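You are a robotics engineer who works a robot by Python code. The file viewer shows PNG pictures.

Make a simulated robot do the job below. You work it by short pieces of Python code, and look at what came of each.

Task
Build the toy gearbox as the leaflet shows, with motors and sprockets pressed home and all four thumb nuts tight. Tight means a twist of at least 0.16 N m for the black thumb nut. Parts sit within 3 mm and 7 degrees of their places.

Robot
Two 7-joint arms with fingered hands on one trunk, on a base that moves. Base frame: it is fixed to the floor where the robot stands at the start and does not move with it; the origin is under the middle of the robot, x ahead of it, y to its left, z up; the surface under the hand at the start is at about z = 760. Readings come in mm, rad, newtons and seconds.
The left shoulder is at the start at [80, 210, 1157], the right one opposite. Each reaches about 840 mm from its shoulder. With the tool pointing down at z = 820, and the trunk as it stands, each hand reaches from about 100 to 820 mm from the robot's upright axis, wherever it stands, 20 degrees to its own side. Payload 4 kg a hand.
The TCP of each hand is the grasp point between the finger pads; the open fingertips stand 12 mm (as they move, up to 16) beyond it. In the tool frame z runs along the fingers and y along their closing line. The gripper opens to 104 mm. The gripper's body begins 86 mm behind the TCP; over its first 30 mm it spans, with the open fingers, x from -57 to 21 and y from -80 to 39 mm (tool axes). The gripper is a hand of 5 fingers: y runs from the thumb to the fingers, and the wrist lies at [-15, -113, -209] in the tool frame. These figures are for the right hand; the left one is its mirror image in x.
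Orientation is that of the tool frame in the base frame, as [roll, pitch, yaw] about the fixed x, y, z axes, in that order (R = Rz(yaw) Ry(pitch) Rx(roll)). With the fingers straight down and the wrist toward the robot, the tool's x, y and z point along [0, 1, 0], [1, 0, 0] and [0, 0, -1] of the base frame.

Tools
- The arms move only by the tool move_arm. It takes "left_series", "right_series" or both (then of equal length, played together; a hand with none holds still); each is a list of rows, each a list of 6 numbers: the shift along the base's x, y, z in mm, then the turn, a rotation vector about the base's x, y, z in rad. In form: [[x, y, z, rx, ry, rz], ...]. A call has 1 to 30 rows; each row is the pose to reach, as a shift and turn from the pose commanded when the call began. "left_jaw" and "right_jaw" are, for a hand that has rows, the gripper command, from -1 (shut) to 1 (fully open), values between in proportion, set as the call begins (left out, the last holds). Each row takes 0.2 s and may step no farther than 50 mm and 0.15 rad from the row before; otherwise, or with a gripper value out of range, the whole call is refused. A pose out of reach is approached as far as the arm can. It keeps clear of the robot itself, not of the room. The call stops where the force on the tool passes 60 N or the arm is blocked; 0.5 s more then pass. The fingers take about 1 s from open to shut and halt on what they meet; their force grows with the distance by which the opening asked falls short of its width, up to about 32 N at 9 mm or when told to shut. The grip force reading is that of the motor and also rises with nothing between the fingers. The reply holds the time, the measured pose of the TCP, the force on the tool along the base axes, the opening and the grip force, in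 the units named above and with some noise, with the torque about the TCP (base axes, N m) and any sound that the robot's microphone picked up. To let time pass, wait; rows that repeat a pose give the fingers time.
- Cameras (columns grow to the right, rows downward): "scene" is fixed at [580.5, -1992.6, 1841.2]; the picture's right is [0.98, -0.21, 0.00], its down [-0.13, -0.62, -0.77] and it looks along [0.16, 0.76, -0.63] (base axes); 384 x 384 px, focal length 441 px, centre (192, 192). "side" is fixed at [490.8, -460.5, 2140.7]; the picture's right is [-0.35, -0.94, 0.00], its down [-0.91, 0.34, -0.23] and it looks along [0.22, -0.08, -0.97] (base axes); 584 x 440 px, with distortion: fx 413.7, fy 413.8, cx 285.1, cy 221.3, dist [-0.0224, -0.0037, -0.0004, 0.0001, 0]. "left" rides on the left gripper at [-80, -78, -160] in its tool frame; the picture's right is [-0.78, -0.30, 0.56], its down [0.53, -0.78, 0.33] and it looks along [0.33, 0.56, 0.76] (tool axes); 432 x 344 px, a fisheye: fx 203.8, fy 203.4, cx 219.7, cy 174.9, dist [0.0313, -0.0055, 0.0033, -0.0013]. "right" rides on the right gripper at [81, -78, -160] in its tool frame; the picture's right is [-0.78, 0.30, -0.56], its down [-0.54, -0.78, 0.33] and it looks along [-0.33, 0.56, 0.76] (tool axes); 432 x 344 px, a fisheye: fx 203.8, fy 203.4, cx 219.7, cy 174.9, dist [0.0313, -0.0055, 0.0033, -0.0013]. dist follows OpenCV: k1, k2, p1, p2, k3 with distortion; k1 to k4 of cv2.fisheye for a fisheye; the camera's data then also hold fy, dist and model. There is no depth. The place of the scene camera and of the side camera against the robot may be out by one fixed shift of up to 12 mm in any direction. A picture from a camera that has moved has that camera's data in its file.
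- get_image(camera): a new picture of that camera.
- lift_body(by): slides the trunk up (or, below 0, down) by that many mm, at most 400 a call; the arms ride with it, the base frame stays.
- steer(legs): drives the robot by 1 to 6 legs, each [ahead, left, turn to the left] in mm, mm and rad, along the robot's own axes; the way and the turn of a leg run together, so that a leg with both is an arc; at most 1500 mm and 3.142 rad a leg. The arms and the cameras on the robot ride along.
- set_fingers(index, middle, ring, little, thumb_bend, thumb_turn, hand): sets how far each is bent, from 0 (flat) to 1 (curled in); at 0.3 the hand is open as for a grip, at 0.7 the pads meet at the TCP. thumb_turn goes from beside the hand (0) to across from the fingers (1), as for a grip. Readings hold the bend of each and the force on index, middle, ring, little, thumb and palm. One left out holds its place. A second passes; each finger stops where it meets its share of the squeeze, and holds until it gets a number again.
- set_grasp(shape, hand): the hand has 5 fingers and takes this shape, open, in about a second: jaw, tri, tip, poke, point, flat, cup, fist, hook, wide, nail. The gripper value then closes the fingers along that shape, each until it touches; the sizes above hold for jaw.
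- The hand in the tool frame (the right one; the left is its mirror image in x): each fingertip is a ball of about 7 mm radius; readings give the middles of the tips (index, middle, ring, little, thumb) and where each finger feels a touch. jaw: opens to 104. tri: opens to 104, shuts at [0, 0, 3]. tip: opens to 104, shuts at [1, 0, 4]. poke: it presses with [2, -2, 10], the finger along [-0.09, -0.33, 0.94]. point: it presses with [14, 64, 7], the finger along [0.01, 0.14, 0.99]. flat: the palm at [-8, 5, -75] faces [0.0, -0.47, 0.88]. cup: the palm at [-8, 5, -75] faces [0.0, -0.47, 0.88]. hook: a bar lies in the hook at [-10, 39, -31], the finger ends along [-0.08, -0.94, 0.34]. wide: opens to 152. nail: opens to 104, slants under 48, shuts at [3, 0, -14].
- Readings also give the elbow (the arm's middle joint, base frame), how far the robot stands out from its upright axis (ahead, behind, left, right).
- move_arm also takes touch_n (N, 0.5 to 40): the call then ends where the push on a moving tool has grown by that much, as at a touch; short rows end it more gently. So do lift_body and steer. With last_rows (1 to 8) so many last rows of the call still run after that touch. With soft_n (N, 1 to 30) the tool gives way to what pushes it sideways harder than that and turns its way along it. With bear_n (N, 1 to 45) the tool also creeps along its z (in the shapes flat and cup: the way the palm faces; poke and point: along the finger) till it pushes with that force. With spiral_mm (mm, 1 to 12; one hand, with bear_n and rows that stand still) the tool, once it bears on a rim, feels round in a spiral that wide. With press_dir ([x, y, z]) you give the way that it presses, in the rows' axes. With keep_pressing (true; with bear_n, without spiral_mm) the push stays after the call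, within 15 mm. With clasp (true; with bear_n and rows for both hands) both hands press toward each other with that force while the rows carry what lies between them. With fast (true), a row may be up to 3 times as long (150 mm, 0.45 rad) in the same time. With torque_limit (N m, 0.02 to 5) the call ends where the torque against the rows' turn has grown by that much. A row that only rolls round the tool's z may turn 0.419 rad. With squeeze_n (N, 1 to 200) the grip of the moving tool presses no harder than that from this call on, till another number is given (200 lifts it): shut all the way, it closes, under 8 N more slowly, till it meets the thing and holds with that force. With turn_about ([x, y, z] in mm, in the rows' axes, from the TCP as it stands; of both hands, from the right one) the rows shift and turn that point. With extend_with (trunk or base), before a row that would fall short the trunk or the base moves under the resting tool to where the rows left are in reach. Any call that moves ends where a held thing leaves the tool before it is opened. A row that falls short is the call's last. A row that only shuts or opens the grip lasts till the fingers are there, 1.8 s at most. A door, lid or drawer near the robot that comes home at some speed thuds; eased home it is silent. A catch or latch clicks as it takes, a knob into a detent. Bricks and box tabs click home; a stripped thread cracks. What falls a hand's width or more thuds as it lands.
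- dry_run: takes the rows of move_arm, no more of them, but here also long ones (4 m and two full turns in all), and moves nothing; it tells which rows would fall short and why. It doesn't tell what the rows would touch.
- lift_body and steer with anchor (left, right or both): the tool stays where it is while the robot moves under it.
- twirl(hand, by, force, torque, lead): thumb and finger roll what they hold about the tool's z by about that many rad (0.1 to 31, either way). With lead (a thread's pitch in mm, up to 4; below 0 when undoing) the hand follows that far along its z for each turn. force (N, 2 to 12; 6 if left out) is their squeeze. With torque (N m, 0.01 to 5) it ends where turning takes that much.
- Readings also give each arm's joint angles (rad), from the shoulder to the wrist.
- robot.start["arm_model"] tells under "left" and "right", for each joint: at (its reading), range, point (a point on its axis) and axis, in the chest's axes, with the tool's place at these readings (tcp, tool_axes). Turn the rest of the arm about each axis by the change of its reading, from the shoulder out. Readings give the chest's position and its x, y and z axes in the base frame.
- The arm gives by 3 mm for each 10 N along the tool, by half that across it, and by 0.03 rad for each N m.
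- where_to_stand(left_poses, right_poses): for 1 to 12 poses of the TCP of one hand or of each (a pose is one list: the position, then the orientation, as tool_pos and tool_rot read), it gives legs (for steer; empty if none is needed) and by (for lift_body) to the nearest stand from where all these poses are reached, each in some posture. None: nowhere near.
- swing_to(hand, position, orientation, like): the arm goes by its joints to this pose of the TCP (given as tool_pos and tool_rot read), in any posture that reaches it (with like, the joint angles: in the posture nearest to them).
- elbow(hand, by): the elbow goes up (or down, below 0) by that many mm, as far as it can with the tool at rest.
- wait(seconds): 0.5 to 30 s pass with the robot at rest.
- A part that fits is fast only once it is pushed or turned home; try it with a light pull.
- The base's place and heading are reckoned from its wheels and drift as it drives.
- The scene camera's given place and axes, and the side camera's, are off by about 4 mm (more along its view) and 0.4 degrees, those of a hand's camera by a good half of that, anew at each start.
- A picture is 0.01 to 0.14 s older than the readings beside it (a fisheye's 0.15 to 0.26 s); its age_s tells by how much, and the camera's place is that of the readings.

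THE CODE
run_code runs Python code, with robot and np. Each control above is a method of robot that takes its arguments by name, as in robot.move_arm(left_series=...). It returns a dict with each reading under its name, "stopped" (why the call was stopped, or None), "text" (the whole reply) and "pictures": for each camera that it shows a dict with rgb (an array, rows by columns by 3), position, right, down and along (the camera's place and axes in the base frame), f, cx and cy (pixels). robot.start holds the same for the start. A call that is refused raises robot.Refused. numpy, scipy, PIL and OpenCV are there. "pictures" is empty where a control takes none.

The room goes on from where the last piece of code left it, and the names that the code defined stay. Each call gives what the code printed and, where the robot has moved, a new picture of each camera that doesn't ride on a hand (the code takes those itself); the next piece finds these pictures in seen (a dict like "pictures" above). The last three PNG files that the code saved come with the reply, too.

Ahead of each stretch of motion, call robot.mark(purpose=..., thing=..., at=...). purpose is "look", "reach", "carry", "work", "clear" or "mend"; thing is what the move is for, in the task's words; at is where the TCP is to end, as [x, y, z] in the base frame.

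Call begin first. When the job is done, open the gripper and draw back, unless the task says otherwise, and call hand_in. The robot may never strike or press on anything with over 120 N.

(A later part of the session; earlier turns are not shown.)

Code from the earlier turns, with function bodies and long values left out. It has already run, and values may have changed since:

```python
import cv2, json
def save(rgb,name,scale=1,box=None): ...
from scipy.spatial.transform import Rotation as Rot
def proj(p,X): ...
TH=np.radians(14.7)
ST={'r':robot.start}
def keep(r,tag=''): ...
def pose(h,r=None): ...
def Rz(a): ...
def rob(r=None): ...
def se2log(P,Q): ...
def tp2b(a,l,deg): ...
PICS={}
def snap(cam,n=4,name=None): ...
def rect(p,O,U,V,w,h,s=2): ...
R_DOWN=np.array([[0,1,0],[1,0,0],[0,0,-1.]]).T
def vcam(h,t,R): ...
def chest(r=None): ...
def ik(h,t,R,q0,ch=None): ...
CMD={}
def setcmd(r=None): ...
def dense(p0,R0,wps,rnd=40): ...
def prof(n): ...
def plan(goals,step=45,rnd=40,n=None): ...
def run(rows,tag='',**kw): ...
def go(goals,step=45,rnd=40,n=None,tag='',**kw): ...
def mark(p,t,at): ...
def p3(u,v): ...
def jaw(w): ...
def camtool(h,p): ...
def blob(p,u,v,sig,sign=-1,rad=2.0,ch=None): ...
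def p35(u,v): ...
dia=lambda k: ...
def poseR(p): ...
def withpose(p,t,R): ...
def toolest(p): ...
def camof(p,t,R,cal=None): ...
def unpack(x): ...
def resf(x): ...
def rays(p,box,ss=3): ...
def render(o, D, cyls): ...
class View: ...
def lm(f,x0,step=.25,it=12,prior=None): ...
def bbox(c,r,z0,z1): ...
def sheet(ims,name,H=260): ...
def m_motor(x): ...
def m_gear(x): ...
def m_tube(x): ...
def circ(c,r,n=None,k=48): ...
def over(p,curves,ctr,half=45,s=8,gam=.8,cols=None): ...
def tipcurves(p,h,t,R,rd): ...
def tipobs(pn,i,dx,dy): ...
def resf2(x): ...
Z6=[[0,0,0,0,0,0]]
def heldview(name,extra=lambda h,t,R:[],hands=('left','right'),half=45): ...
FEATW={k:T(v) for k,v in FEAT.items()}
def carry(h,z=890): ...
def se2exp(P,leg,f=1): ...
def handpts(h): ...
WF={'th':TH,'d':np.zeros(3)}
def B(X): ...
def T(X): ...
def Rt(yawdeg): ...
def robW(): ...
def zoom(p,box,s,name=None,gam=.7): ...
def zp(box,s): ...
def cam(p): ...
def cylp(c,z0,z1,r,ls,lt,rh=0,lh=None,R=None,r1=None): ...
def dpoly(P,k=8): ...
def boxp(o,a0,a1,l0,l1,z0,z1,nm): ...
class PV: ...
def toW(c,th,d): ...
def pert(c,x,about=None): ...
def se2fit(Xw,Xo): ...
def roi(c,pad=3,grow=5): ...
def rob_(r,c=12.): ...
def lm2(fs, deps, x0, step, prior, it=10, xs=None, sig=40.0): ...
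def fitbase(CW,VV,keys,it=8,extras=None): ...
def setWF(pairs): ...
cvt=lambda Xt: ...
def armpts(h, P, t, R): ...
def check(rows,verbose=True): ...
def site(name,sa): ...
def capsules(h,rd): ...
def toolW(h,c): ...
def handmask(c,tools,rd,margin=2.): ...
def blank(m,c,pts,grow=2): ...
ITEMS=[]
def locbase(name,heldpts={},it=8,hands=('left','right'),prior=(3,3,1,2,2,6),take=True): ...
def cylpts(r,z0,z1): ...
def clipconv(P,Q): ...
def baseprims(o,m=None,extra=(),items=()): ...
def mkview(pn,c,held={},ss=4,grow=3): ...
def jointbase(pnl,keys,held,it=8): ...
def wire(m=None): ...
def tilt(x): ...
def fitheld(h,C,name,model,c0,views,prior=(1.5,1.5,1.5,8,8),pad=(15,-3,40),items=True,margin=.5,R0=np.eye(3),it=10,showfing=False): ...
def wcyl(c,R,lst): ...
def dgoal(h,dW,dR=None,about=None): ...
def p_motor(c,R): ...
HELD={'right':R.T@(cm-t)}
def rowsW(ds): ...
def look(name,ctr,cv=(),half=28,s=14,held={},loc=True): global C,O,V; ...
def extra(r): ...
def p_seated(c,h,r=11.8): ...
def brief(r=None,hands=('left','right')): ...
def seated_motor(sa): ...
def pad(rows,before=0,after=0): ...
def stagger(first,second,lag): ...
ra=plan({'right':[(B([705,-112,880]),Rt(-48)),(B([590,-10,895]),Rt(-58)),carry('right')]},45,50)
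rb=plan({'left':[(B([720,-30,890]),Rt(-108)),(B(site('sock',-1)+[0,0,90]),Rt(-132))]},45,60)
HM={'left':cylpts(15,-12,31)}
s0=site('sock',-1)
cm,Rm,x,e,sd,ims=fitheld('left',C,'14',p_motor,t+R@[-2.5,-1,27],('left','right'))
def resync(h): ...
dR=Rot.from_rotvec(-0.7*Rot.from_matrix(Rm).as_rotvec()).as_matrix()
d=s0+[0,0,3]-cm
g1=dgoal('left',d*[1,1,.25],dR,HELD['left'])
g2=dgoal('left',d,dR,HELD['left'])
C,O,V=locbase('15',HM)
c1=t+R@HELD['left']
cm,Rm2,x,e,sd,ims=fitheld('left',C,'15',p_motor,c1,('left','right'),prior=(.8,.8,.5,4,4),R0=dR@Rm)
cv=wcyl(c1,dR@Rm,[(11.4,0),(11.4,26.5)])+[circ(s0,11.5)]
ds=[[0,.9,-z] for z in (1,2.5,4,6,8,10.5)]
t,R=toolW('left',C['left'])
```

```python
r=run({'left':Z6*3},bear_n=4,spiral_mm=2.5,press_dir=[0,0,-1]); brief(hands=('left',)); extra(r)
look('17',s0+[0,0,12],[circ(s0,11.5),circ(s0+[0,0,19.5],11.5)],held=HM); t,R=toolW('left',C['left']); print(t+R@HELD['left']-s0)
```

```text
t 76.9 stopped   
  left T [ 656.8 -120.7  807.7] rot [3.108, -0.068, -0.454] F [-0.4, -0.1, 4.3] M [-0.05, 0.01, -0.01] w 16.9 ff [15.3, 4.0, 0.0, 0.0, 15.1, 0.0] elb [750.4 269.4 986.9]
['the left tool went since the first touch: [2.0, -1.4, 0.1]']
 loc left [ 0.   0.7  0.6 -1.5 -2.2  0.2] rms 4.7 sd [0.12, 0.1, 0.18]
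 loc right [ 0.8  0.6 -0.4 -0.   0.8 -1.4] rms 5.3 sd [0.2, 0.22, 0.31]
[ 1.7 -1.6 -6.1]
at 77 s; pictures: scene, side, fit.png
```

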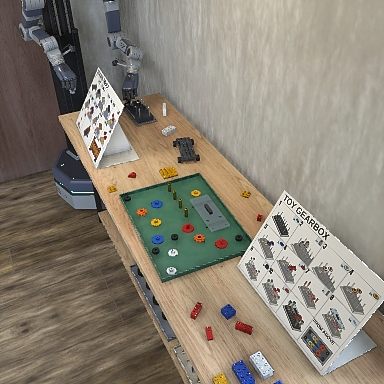

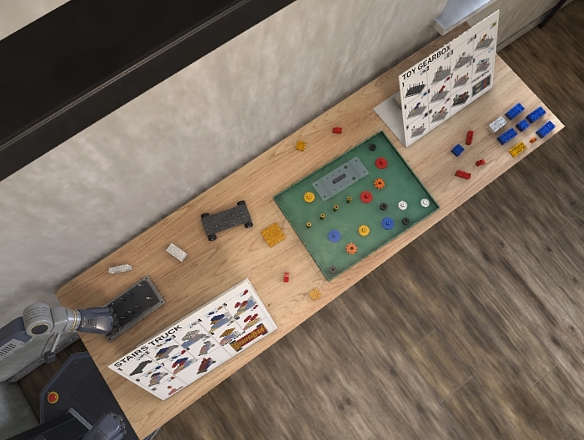

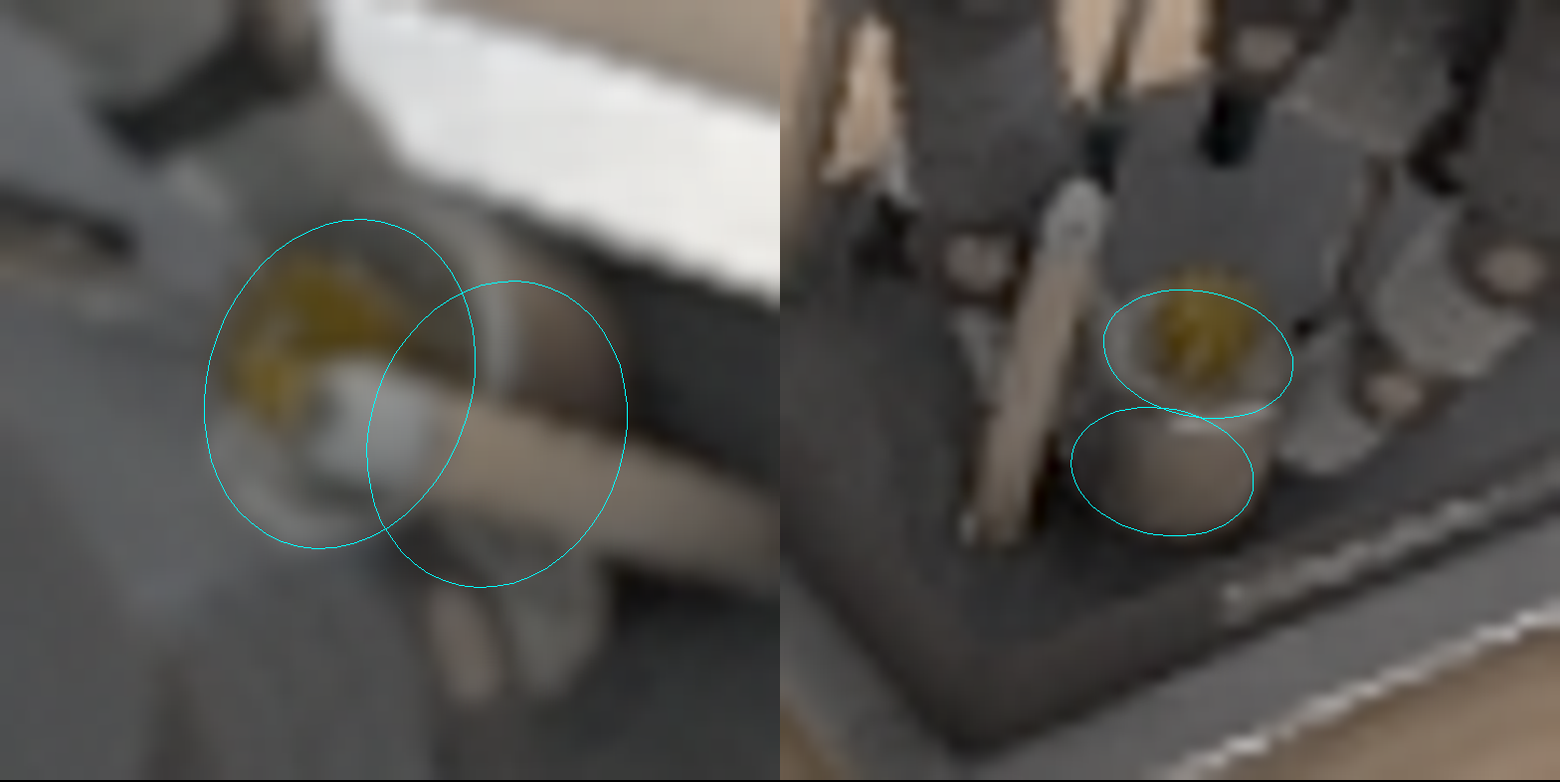

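```python
mark('work','motor',B(s0+[0,0,30]))
CMD['left']=(pose('left')[0]+[0,0,-1.5],pose('left')[1])
t,R=toolW('left',C['left']); Rw=Rz(np.radians(-132))@R_DOWN; dR=Rw@R.T; d=s0+[0,0,44]-(t+Rw@[-.5,-.7,0])
rows=plan({'left':[dgoal('left',[0,0,12]),dgoal('left',d,dR)]},12,8)['left']
r=run({'left':np.r_[rowsW([[0,0,.5],[0,0,1.5]]),rows]},left_jaw=jaw(31)); brief(hands=('left',))
look('18',s0+[0,0,12],[circ(s0,11.5),circ(s0+[0,0,10.5],11.5)]); t,R=toolW('left',C['left']); d=s0-(t+R@[-.5,-.7,0]); print(t,d)
```

```text
t 79.8 stopped   
  left T [ 655.2 -118.2  832.7] rot [3.141, 0.0, -0.454] F [-0.6, 0.2, 0.2] M [-0.01, 0.03, 0.01] w 32.1 ff [0.1, 0.0, 0.0, 0.0, 0.0, 0.1] elb [752.9 255.1 988.7]
 loc left [ 0.6 -0.4 -1.7 -1.8 -3.7 -0.3] rms 5.3 sd [0.1, 0.11, 0.23]
 loc right [ 1.   0.3 -0.8 -1.   1.2  0.5] rms 6.4 sd [0.15, 0.16, 0.19]
[ 656.3 -118.7  829.8] [ -1.3   0.8 -41.1]
at 80 s; pictures: scene, side, fit.png
```

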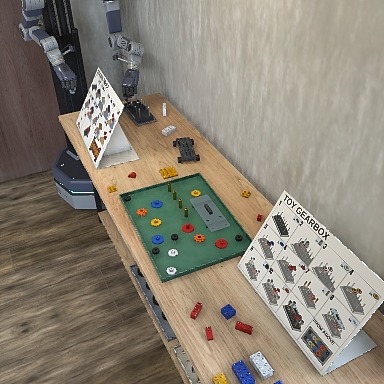

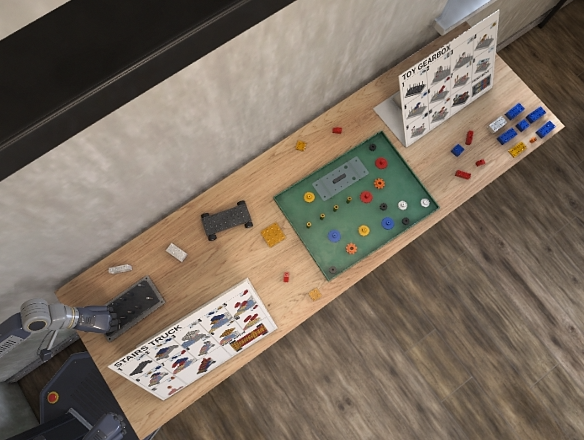

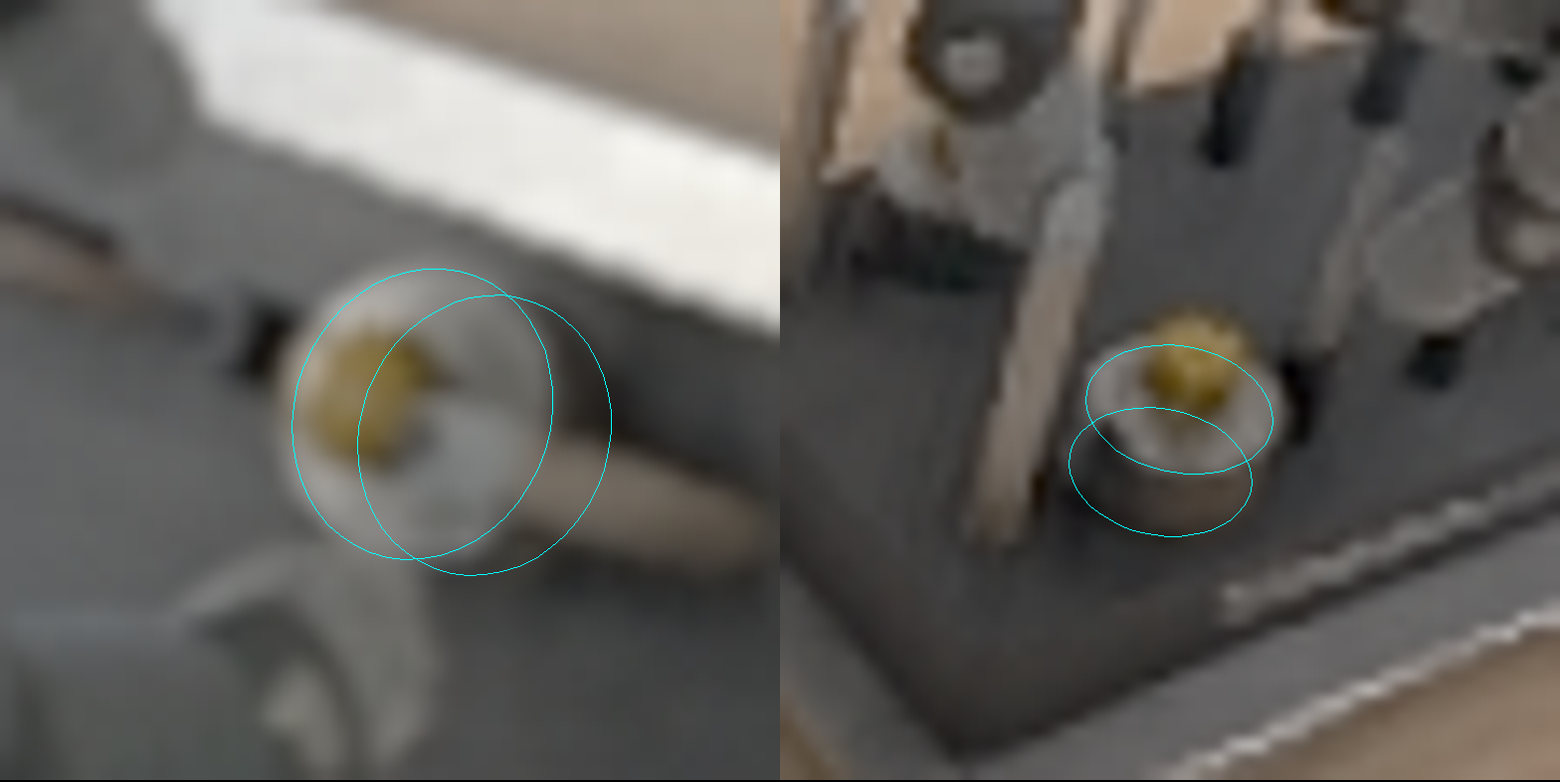

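```python
d[2]=0
r=run({'left':rowsW([d*.5,d,d+[0,0,-2],d+[0,0,-6],d+[0,0,-10],d+[0,0,-13],d+[0,0,-16],d+[0,0,-19],d+[0,0,-22]])},left_jaw=-1,touch_n=14); brief(hands=('left',)); extra(r)
```

```text
t 83.1 stopped  | HEARD snap
  left T [ 653.3 -118.8  817.7] rot [3.134, -0.006, -0.455] F [-1.1, 1.1, 13.0] M [0.01, 0.01, 0.01] w 0.0 ff [0.0, 0.0, 0.0, 0.1, 0.0, 0.0] elb [750.8 258.3 989.6]
['heard: snap']
at 83 s; pictures: scene, side
```

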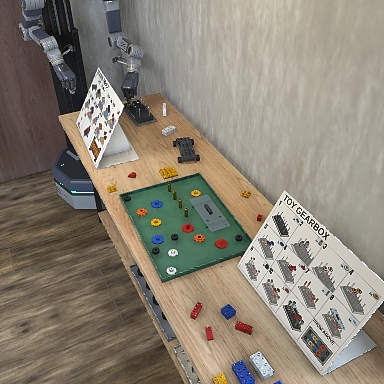

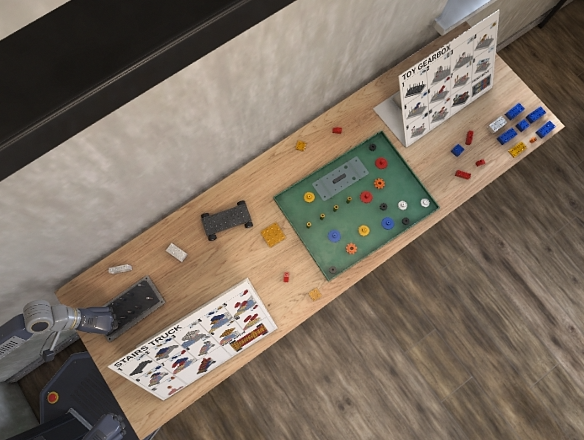

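```python
ITEMS.append(seated_motor(-1))
mark('clear','motor',carry('left')[0])
rows=plan({'left':[(B([657,-112,875]),Rt(-132)),(B([715,-20,890]),Rt(-108)),carry('left')],'right':[carry('right')]},45,50); check(rows)
r=run(rows,left_jaw=jaw(26),right_jaw=jaw(26)); brief()
C,O,V=locbase('19'); print(setWF([(C[h],O[h]) for h in C])); REF={'base':dict(C)}; WFS={'base':dict(WF),'tray':{'th':TH,'d':np.zeros(3)}}
REF['tray']={h:toW(cam(PICS[h[0]+'6']),TH,np.zeros(3)) for h in('left','right')}
zoom(PICS['r19'],(70,18,195,110),12,'r.png')
print(robW())
```

```text
left leaf/wall/table [110.4  24.  171.2] ik 0.0 elbow [ 668.5  492.7 1068.8]
right leaf/wall/table [ 63.6 392.1 254.5] ik 0.0 elbow [ 327.2  389.4 1070.1]
arm-arm 148
t 86.8 stopped   
  left T [792.3  99.8 891.9] rot [-3.138, -0.001, 0.557] F [0.6, -0.1, -0.9] M [-0.02, 0.01, 0.02] w 27.5 ff [0.0, 0.0, 0.0, 0.0, 0.0, 0.1] elb [ 670.8  490.4 1073.2]
  right T [408.3 -12.  890.4] rot [3.138, 0.001, 0.562] F [0.0, -0.4, -0.2] M [0.01, 0.03, 0.0] w 25.7 ff [0.1, 0.0, 0.0, 0.0, 0.0, 0.0] elb [ 329.5  389.9 1071.9]
 loc left [-0.3 -0.3 -0.  -1.4 -0.2  3.4] rms 6.0 sd [0.08, 0.25, 0.26]
 loc right [ 0.3  0.9 -1.  -2.7 -0.3 -2. ] rms 6.8 sd [0.11, 0.13, 0.15]
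[[-36.9 -13.6   0. ]
 [-37.2 -14.9   1. ]]
[520.2 312.4  -1.3]
at 87 s; pictures: scene, side, r.png
```

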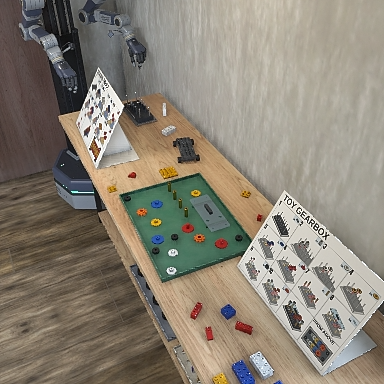

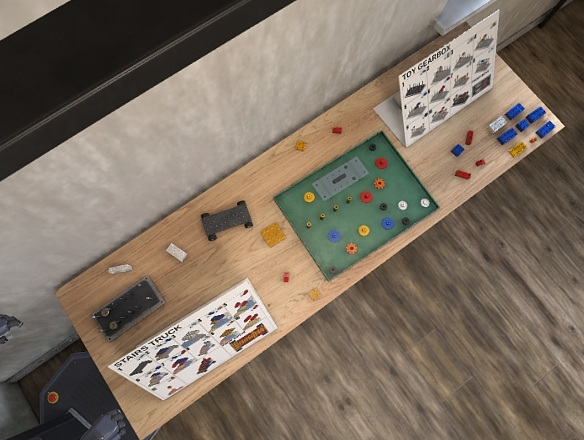

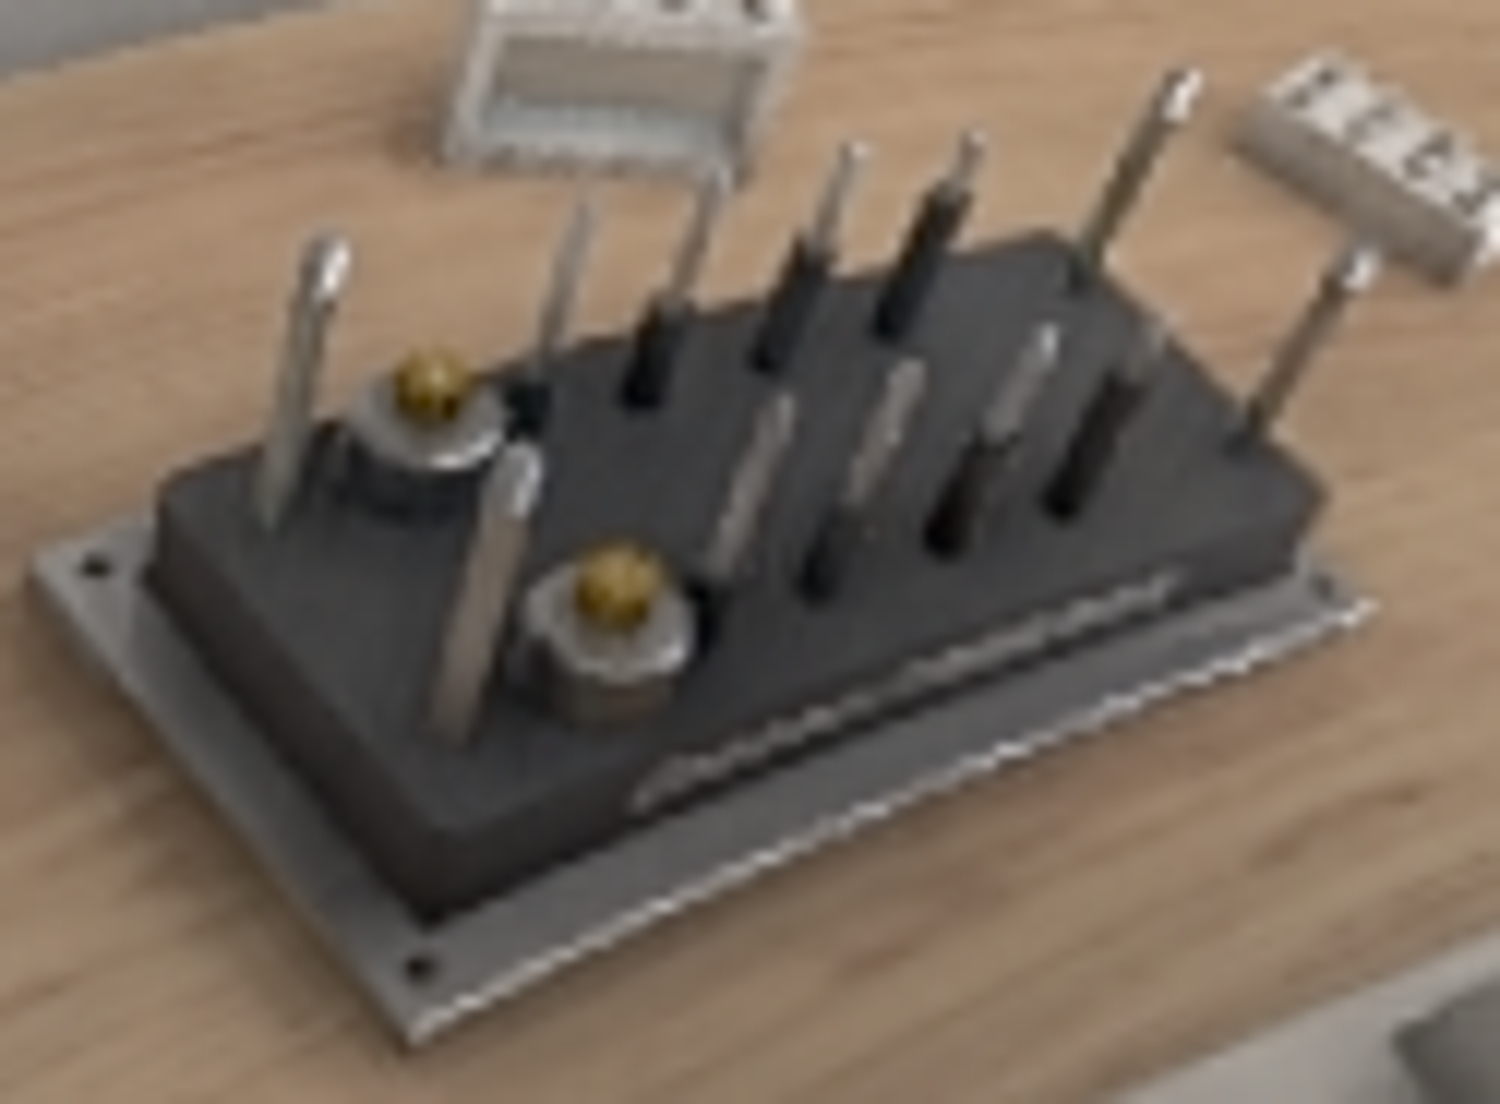

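```python
def ortho(c,ctr,size,z=762,s=1.0,mask=None):
    O_=np.array([ctr[0]+size[0]/2,ctr[1]+size[1]/2,z]); im=rect(c,O_,[0,-1,0],[-1,0,0],size[1],size[0],s)
    if mask is None: return im,O_
    q=dict(c); q['rgb']=np.repeat(mask[...,None],3,2)*255.; return im,O_,rect(q,O_,[0,-1,0],[-1,0,0],size[1],size[0],s)[...,0]>250
SIFT=cv2.SIFT_create(contrastThreshold=.01)
def feats(c,ctr,size):
    h=c['cam']; m=handmask(c,{h:toolW(h,c)},c['read'],6); t,R=toolW(h,c); m=blank(m,c,t+cylpts(24,-12,35)@R.T); m[:2]=0; m[-2:]=0; m[:,:2]=0; m[:,-2:]=0
    im,O_,mk=ortho(c,ctr,size,mask=m); g=(255*(im.mean(2)/255)**.7).astype(np.uint8)
    kp,de=SIFT.detectAndCompute(g,cv2.erode(mk.astype(np.uint8),np.ones((7,7),np.uint8)))
    return np.array([[O_[0]-k.pt[1],O_[1]-k.pt[0]] for k in kp]),de
def coarse(place,name):
    ctr,size={'tray':((560,-950),(520,900)),'base':((600,-170),(560,360))}[place]; A=[];Bq=[]
    for h in('left','right'):
        c=toW(cam(snap(h,3,h[0]+name)),WF['th'],WF['d']); P1,d1=feats(c,ctr,size); P0,d0=feats(REF[place][h],ctr,size)
        for a,b in cv2.BFMatcher().knnMatch(d1,d0,k=2):
            if a.distance<.8*b.distance and np.linalg.norm(P1[a.queryIdx]-P0[a.trainIdx])<130: A.append(P0[a.trainIdx]); Bq.append(P1[a.queryIdx])
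    A=np.array(A);Bq=np.array(Bq); M,inl=cv2.estimateAffinePartial2D(A,Bq,method=cv2.RANSAC,ransacReprojThreshold=2.5,maxIters=5000); inl=inl.ravel()>0
    th,d=se2fit(A[inl],[B([*q,0]) for q in Bq[inl]]); print(' coarse',inl.sum(),'of',len(A),'scale',round(np.hypot(M[0,0],M[1,0]),4),'shift',(Bq-A)[inl].mean(0),'dth',round(np.degrees(th-WF['th']),2))
    assert inl.sum()>=8
    WF['th']=th; WF['d']=d; q=robW(); print(' robot at',q[:2],round(np.degrees(q[2]),1))
def drive(pts):
    P=robW(); legs=[]
    for a,l,deg in pts: Q=np.array([a,l,np.radians(deg)]); legs.append(se2log(P,Q)); P=Q
    r=keep(robot.steer(legs=legs),'drive'); setcmd(); print('t',r['time'],r['stopped'],r.get('heard',''),'odo',robW()[:2],round(np.degrees(robW()[2]),1),'w',r['left_gripper_width'],r['right_gripper_width']); return r
mark('reach','white gears',Rz(TH)@np.array([432,-1120,778.]))
drive([(25,20,0),(25,-1030,0)])
WF.update(WFS['tray']); coarse('tray','20')
save(PICS['r20']['rgb'],'r.png',2)
```

```text
t 95.6 None  odo [  103.4 -1053. ] 4.3 w 27.5 25.7
 coarse 88 of 257 scale 0.9945 shift [ 6.4 23.6] dth 2.07
 robot at [   74.2 -1064. ] 3.3
at 96 s; pictures: scene, side, r.png
```

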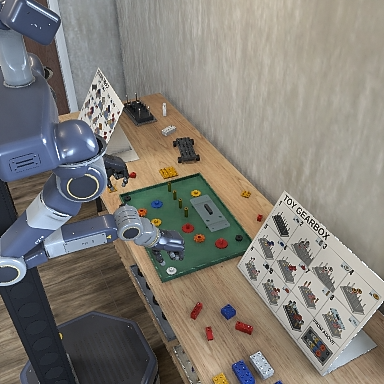

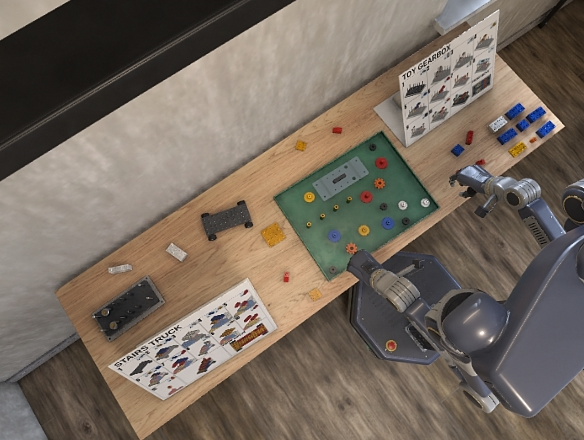

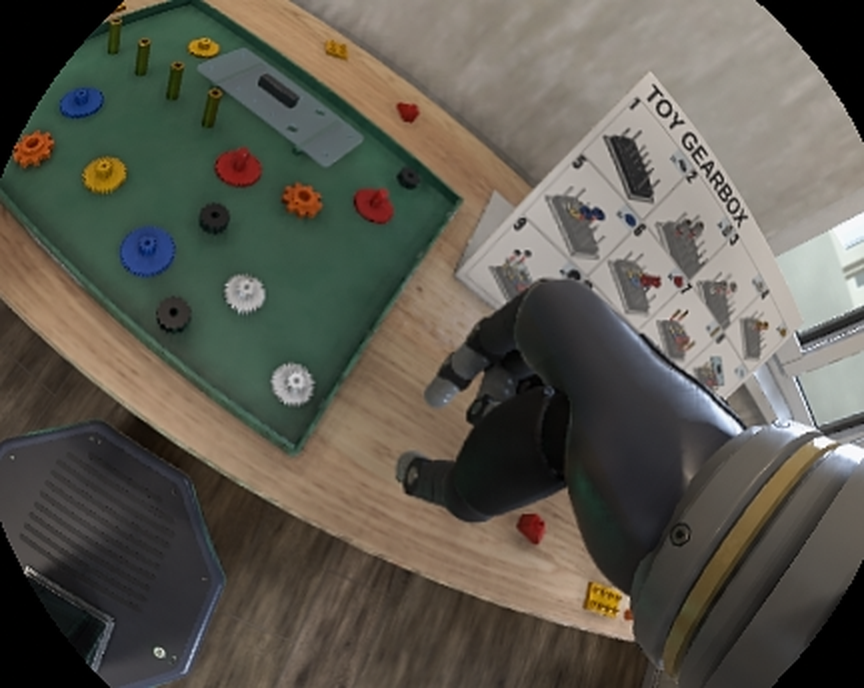

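```python
ZF=763.6
GR={'white':15.4,'yellow':18.4,'blue':21.3,'red':21.5}
def p_gear(col):
    if col=='red': return lambda c,R=None,n='':cylp(c,0,4,GR[col],n+'gs',n+'gt',R=R)+cylp(c,4,22.5,6,n+'ps',n+'pt',R=R)
    return lambda c,R=None,n='':cylp(c,0,4,GR[col],n+'gs',n+'gt',R=R)+cylp(c,4,12.6,6.6,n+'ps',n+'pt',rh=1.9,lh=n+'hole',R=R)
def p_spacer(c,R=None,n=''): return cylp(c,0,38.5,6.3,n+'ss',n+'sT',rh=3.2,lh=n+'hole',R=R)
def p_nut(c,R=None,n=''): return cylp(c,0,13.5,12.3,n+'ns',n+'nt',rh=3.1,lh=n+'hole',R=R)
def fitpart(h,name,model,c0,r,H,prior=(5,5),show=True,take=True):
    p=snap(h,4,h[0]+name) if take else PICS[h[0]+name]; c=toW(cam(p),WF['th'],WF['d']); t,R=toolW(h,c); c0=np.array([c0[0],c0[1],ZF])
    for k in range(2):
        m=handmask(c,{h:(t,R)},p['read'],1.); q=np.zeros((344,432),np.uint8); uv=proj(c,c0+cylpts(r+(7,4)[k],0,H+2))
        cv2.fillPoly(q,[cv2.convexHull(uv.round().astype(np.int32))],1); v=PV(c,(*(uv.min(0)-2),*(uv.max(0)+3)),m*q,ss=6,hp=(.3,.7)[k])
        x,e,sd=lm2([lambda x:v.fit(c,model(c0+[x[0],x[1],0]))],[range(2)],np.zeros(2),(.6,.25)[k],prior,it=8); c0=c0+[x[0],x[1],0]
    print(' part',h,c0,'in tool',R.T@(c0-t),'tool z',round(t[2],1),'rms',round(e[0],1))
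    return c0,t,R,[v.I*(.5+.5*v.W[...,None]),v.fit(c,model(c0),True)]
PINCH={'right':np.array([.8,-.8,0]),'left':np.array([-.8,-.8,0])}
TR={k:np.array(v[:2]) for k,v in FEATW.items()}; TR['red2']=np.array([595,-1147.]); TR['spr2']=np.array([540.5,-1100.]); TR['nut3']=np.array([380,-1088.])
def hov(k,z): return B([TR[k][0],TR[k][1],z])
mark('reach','white gear',hov('wh2',778))
r=go({'right':[(hov('wh2',812),Rt(5))]},step=40); brief(hands=('right',))
c0,t,R,ims=fitpart('right','21',p_gear('white'),TR['wh2'],16,13); sheet(ims,'fit.png',400)
```

```text
t 97.8 stopped   
  right T [  395.4 -1187.5   811.6] rot [-3.141, -0.002, 1.949] F [0.6, -0.3, -0.1] M [0.02, -0.02, -0.02] w 25.6 ff [0.0, 0.0, 0.1, 0.0, 0.0, 0.0] elb [  -17.4 -1227.9  1051. ]
 part right [  393.2 -1187.6   763.6] in tool [ 0.  -1.9 48. ] tool z 811.6 rms 6.3
at 98 s; pictures: scene, side, fit.png
```

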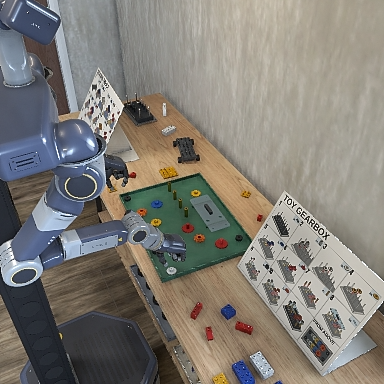

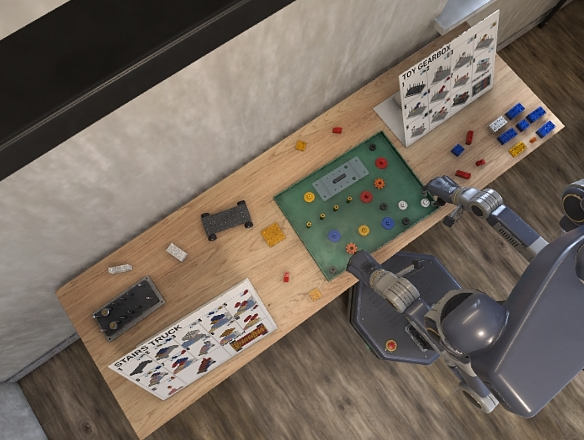

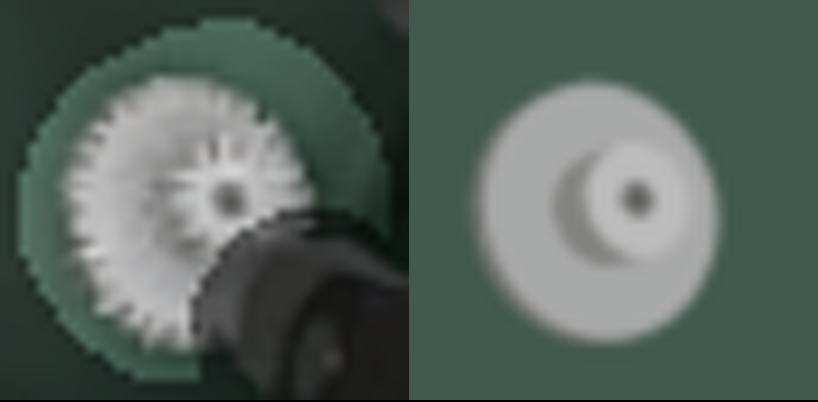

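```python
def descend(h,c0,t,R,z,step=14,**kw):
    d=np.array([c0[0],c0[1],z])-(t+R@PINCH[h])
    return go({h:[dgoal(h,d*[1,1,.4]),dgoal(h,d)]},step=step,rnd=8,**kw)
r=descend('right',c0,t,R,777.8,right_jaw=jaw(21)); brief(hands=('right',)); print(r['right_fingertips'])
c1,t,R,ims=fitpart('right','22',p_gear('white'),c0,16,13); sheet(ims,'fit.png',400)
```

```text
t 99.0 stopped   
  right T [  393.5 -1188.    779.1] rot [-3.141, -0.004, 1.949] F [-0.1, 1.3, -0.2] M [-0.02, -0.03, -0.04] w 20.1 ff [0.3, 0.0, 0.1, 0.1, 0.0, 0.0] elb [  -12.4 -1228.5  1048.2]
[[-0.1, 17.0, 3.8], [-9.5, -3.8, -47.2], [-24.5, -6.8, -55.0], [-36.2, -9.1, -62.0], [-0.4, -19.7, 3.3]]
 part right [  395.5 -1187.8   763.6] in tool [-0.2  1.8 15.3] tool z 778.9 rms 5.4
at 99 s; pictures: scene, side, fit.png
```

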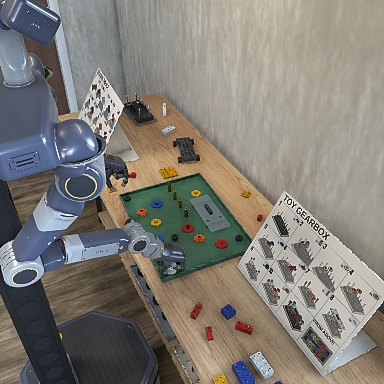

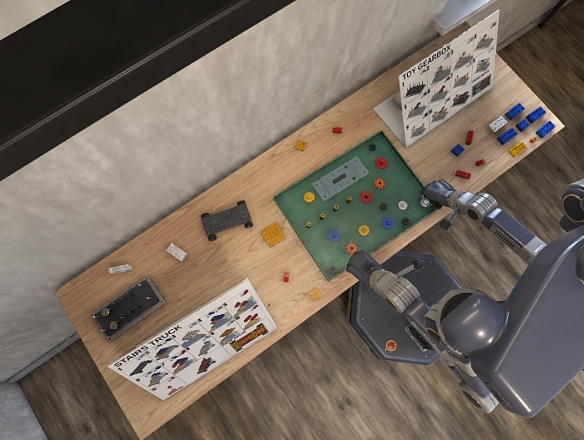

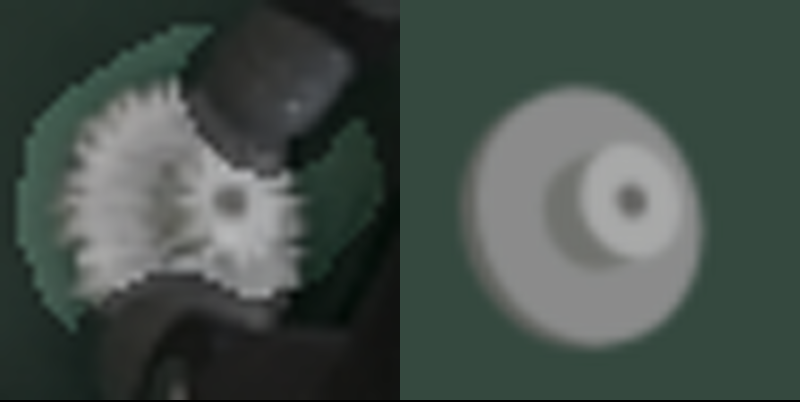

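```python
r=run({'right':Z6},right_jaw=-1,squeeze_n=12); brief(hands=('right',)); print(r['right_fingertips'],r.get('right_touch'))
c1,t,R,ims=fitpart('right','23',p_gear('white'),c1,16,13); sheet(ims+[zoom(PICS['r23'],(180,180,250,250),8)],'fit.png',500)
```

```text
t 99.7 stopped   
  right T [  394.  -1187.4   779.1] rot [3.14, -0.004, 1.949] F [-0.6, -0.6, 3.1] M [-0.01, 0.01, 0.03] w 4.8 ff [2.5, 0.0, 0.0, 0.0, 3.5, 0.0] elb [  -12.4 -1228.5  1048.2]
[[0.3, 14.0, 5.4], [-10.0, -2.6, -47.1], [-24.5, -6.8, -55.0], [-36.2, -9.1, -62.0], [-0.4, -11.4, 3.8]] [[-1.1, 13.5, 11.4], None, None, None, [-1.4, -11.3, 10.3]]
 part right [  394.5 -1187.2   763.6] in tool [ 0.4  0.7 15.8] tool z 779.4 rms 4.5
at 100 s; pictures: scene, side, fit.png
```

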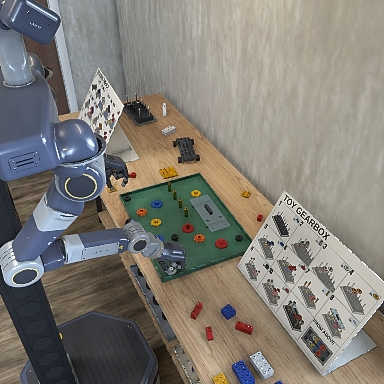

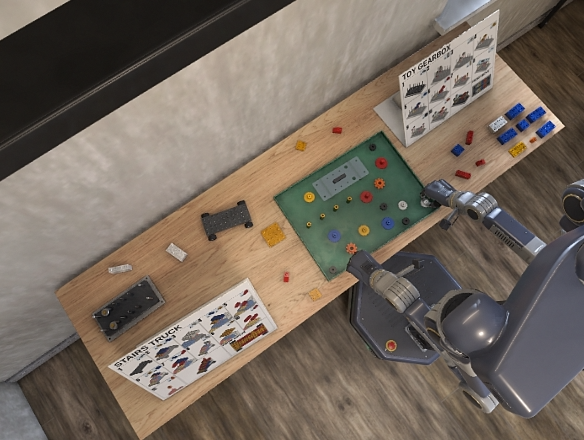

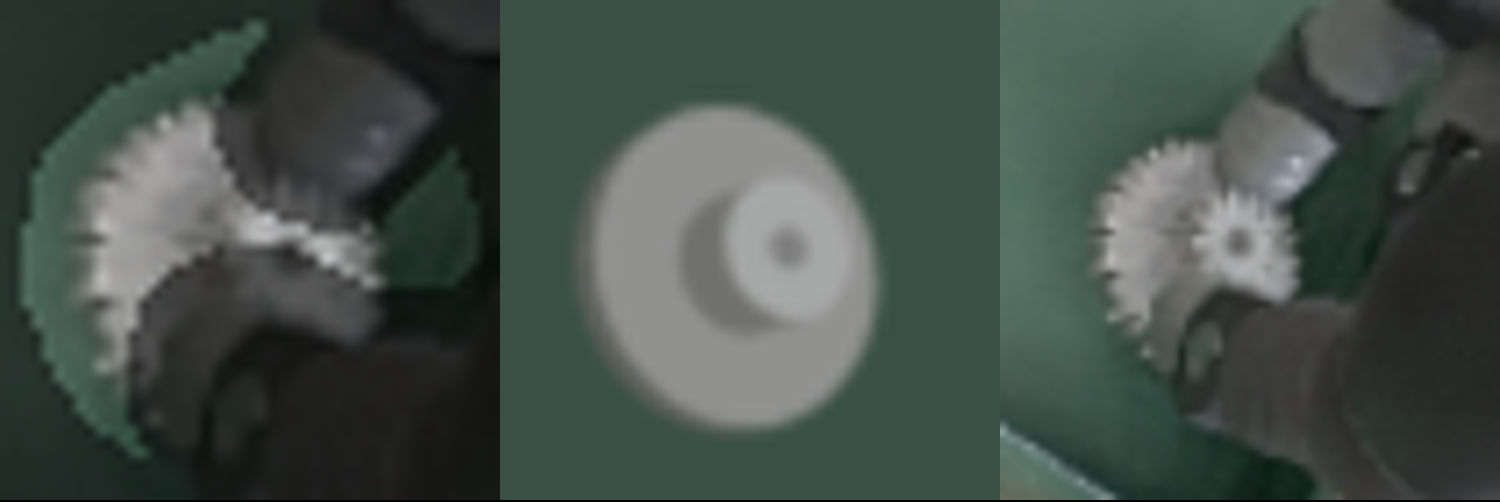

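```python
print(r['right_grip_force'],r['right_bend'])
mark('carry','white gear',carry('right')[0])
r=run({'right':rowsW([[0,0,.3],[0,0,.6],[0,0,1],[0,0,2],[0,0,6],[0,0,14],[0,0,25]])}); brief(hands=('right',)); print(r['right_grip_force'],r['right_fingertips'],r.get('right_touch'))
p=snap('right',4,'r24'); sheet([zoom(PICS['r23'],(180,180,250,250),8),zoom(p,(180,180,250,250),8)],'fit.png',560)
```

```text
8.7 [0.63, 0.93, 0.95, 0.96, 0.69, 1.0]
t 101.5 stopped   
  right T [  392.6 -1188.8   801.5] rot [-3.14, -0.004, 1.949] F [0.3, -0.6, 0.3] M [0.0, -0.02, -0.03] w 8.7 ff [6.0, 0.0, 0.1, 0.0, 5.9, 0.0] elb [  -16.5 -1227.1  1049. ]
5.7 [[1.2, 13.1, 3.3], [-7.0, -3.5, -57.2], [-25.5, -4.7, -65.2], [-36.8, -6.6, -69.3], [-1.3, -13.7, 2.7]] [[-0.5, 13.9, 11.8], None, None, None, [-2.3, -13.6, 9.0]]
at 102 s; pictures: scene, side, fit.png
```

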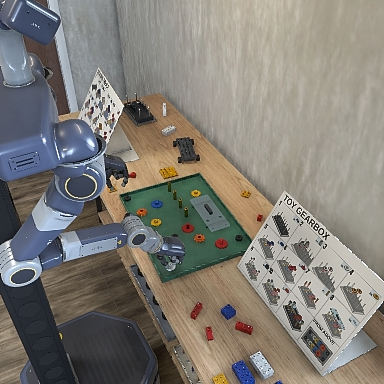

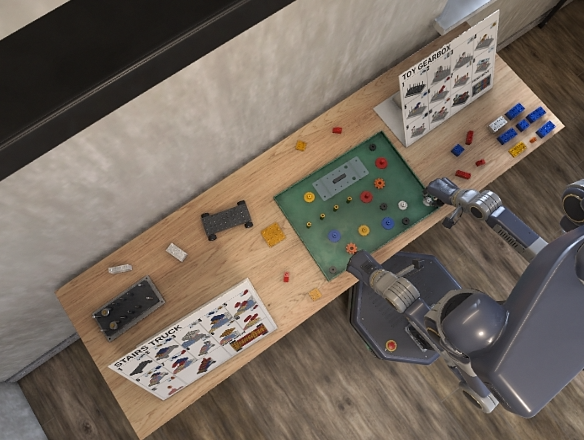

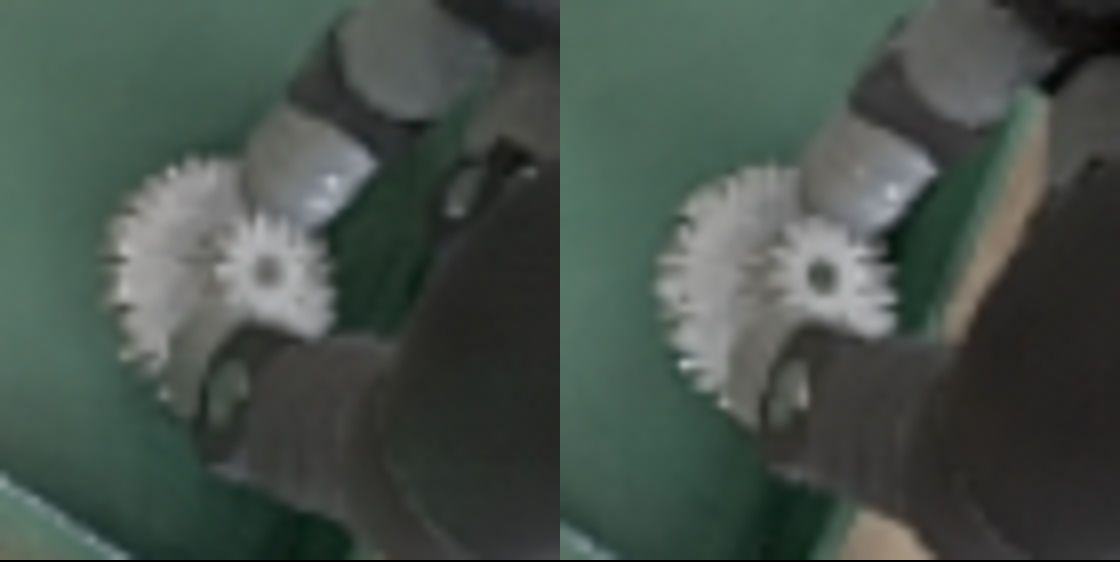

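```python
ra=plan({'right':[carry('right')]},40); rb=plan({'left':[(hov('wh1',812)+[0,70,45],Rt(-28)),(hov('wh1',812),Rt(-40))]},45)
rows=stagger(ra,rb,0); dm=check(rows); assert dm>20
mark('reach','white gear',hov('wh1',778))
r=run(rows,left_jaw=jaw(22)); brief()
c0,t,R,ims=fitpart('left','25',p_gear('white'),TR['wh1'],16,13)
r=descend('left',c0,t,R,778.2); brief(hands=('left',)); print(r['left_fingertips'])
c1,t,R,ims2=fitpart('left','26',p_gear('white'),c0,16,13); sheet(ims+ims2,'fit.png',380)
```

```text
left leaf/wall/table [261.4 361.4 169.8] ik 0.0 elbow [ 134.6 -832.6  984.8]
right leaf/wall/table [568.3 424.  219. ] ik 0.0 elbow [  -44.1 -1233.3  1070.4]
arm-arm 44
t 104.0 stopped   
  left T [  433.3 -1116.5   810. ] rot [3.142, 0.0, 1.16] F [-0.4, -0.6, -1.2] M [-0.01, 0.0, -0.01] w 20.5 ff [0.1, 0.1, 0.0, 0.1, 0.0, 0.0] elb [ 132.5 -835.4  985.6]
  right T [  367.1 -1245.7   886.4] rot [3.139, 0.0, 1.927] F [-0.4, -0.3, -0.1] M [0.0, 0.01, 0.0] w 11.3 ff [5.6, 0.0, 0.0, 0.1, 5.9, 0.0] elb [  -44.2 -1240.9  1074.7]
 part left [  431.6 -1116.9   763.6] in tool [-0.7 -0.7 46.1] tool z 809.7 rms 4.7
t 105.6 stopped   
  left T [  431.2 -1118.3   778.9] rot [3.14, 0.0, 1.162] F [-0.2, 0.2, -0.3] M [0.01, 0.01, 0.0] w 20.5 ff [0.0, 0.0, 0.0, 0.0, 0.0, 0.0] elb [ 126.5 -835.4  988.1]
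[[0.1, 18.1, 4.4], [7.7, -4.0, -46.2], [24.8, -6.7, -55.4], [38.0, -7.8, -61.6], [-0.6, -18.8, 2.7]]
 part left [  429.9 -1118.4   763.6] in tool [-0.5 -0.4 14.7] tool z 778.3 rms 4.6
at 106 s; pictures: scene, side, fit.png
```

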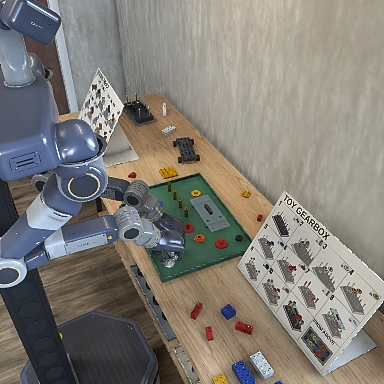

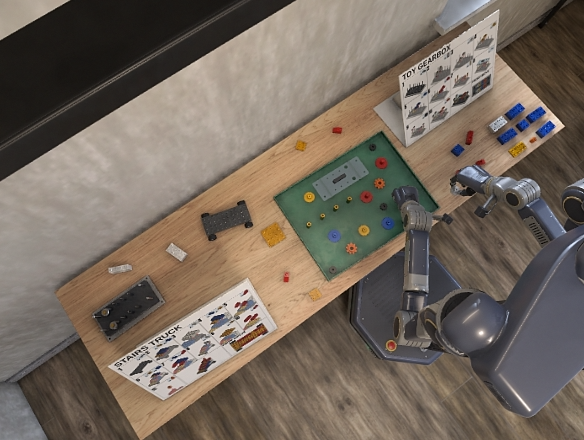

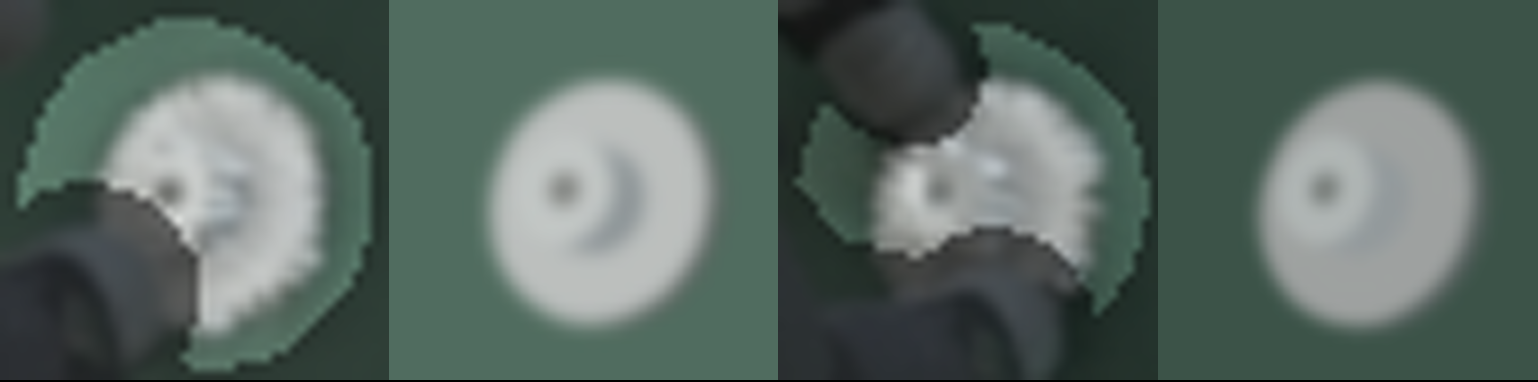

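```python
def grips(name,ref=None):
    r=ST['r']
    for h in('left','right'): print(' ',h,'gf',r[h+'_grip_force'],'w',r[h+'_gripper_width'],r[h+'_finger forces'][0],r[h+'_finger forces'][4],r[h+'_fingertips'][0],r[h+'_fingertips'][4],r.get(h+'_touch'))
    sheet([zoom(snap('left',3,'l'+name),(190,175,270,255),7),zoom(snap('right',3,'r'+name),(170,175,250,255),7)],'fit.png',560)
r=run({'left':Z6},left_jaw=-1,squeeze_n=12); brief(hands=('left',))
mark('carry','white gears',carry('left')[0])
rows=plan({'left':[dgoal('left',[0,0,70]),carry('left')]},45,40)['left']
r=run({'left':np.r_[rowsW([[0,0,.5],[0,0,1.5],[0,0,6]]),rows]}); brief(); grips('27')
```

```text
t 106.9 stopped   
  left T [  431.2 -1118.3   778.9] rot [3.14, 0.0, 1.162] F [-0.7, 0.6, -0.1] M [-0.02, 0.01, 0.0] w 11.2 ff [10.8, 0.0, 0.0, 0.0, 10.9, 0.0] elb [ 126.5 -835.4  988.1]
t 110.6 stopped   
  left T [ 340.9 -844.4  890.3] rot [3.138, 0.0, 1.916] F [0.1, -1.0, 0.0] M [-0.01, 0.02, 0.01] w 11.2 ff [10.8, 0.0, 0.1, 0.0, 10.8, 0.0] elb [ -71.9 -865.6 1077.1]
  right T [  366.1 -1244.6   888.2] rot [3.139, 0.0, 1.927] F [-0.1, -1.1, -0.3] M [0.0, -0.02, 0.03] w 11.3 ff [5.7, 0.0, 0.0, 0.0, 5.8, 0.0] elb [  -44.2 -1240.9  1074.7]
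  left gf 12.3 w 11.2 10.8 10.8 [-0.9, 13.8, 3.7] [-0.4, -12.6, 3.2] [[-0.7, 13.2, 12.1], None, None, None, [0.4, -15.3, 11.4]]
  right gf 5.4 w 11.3 5.7 5.8 [1.2, 13.1, 3.3] [-1.5, -12.9, 2.5] [[-1.5, 13.5, 11.4], None, None, None, [-3.5, -13.7, 10.1]]
at 111 s; pictures: scene, side, fit.png
```

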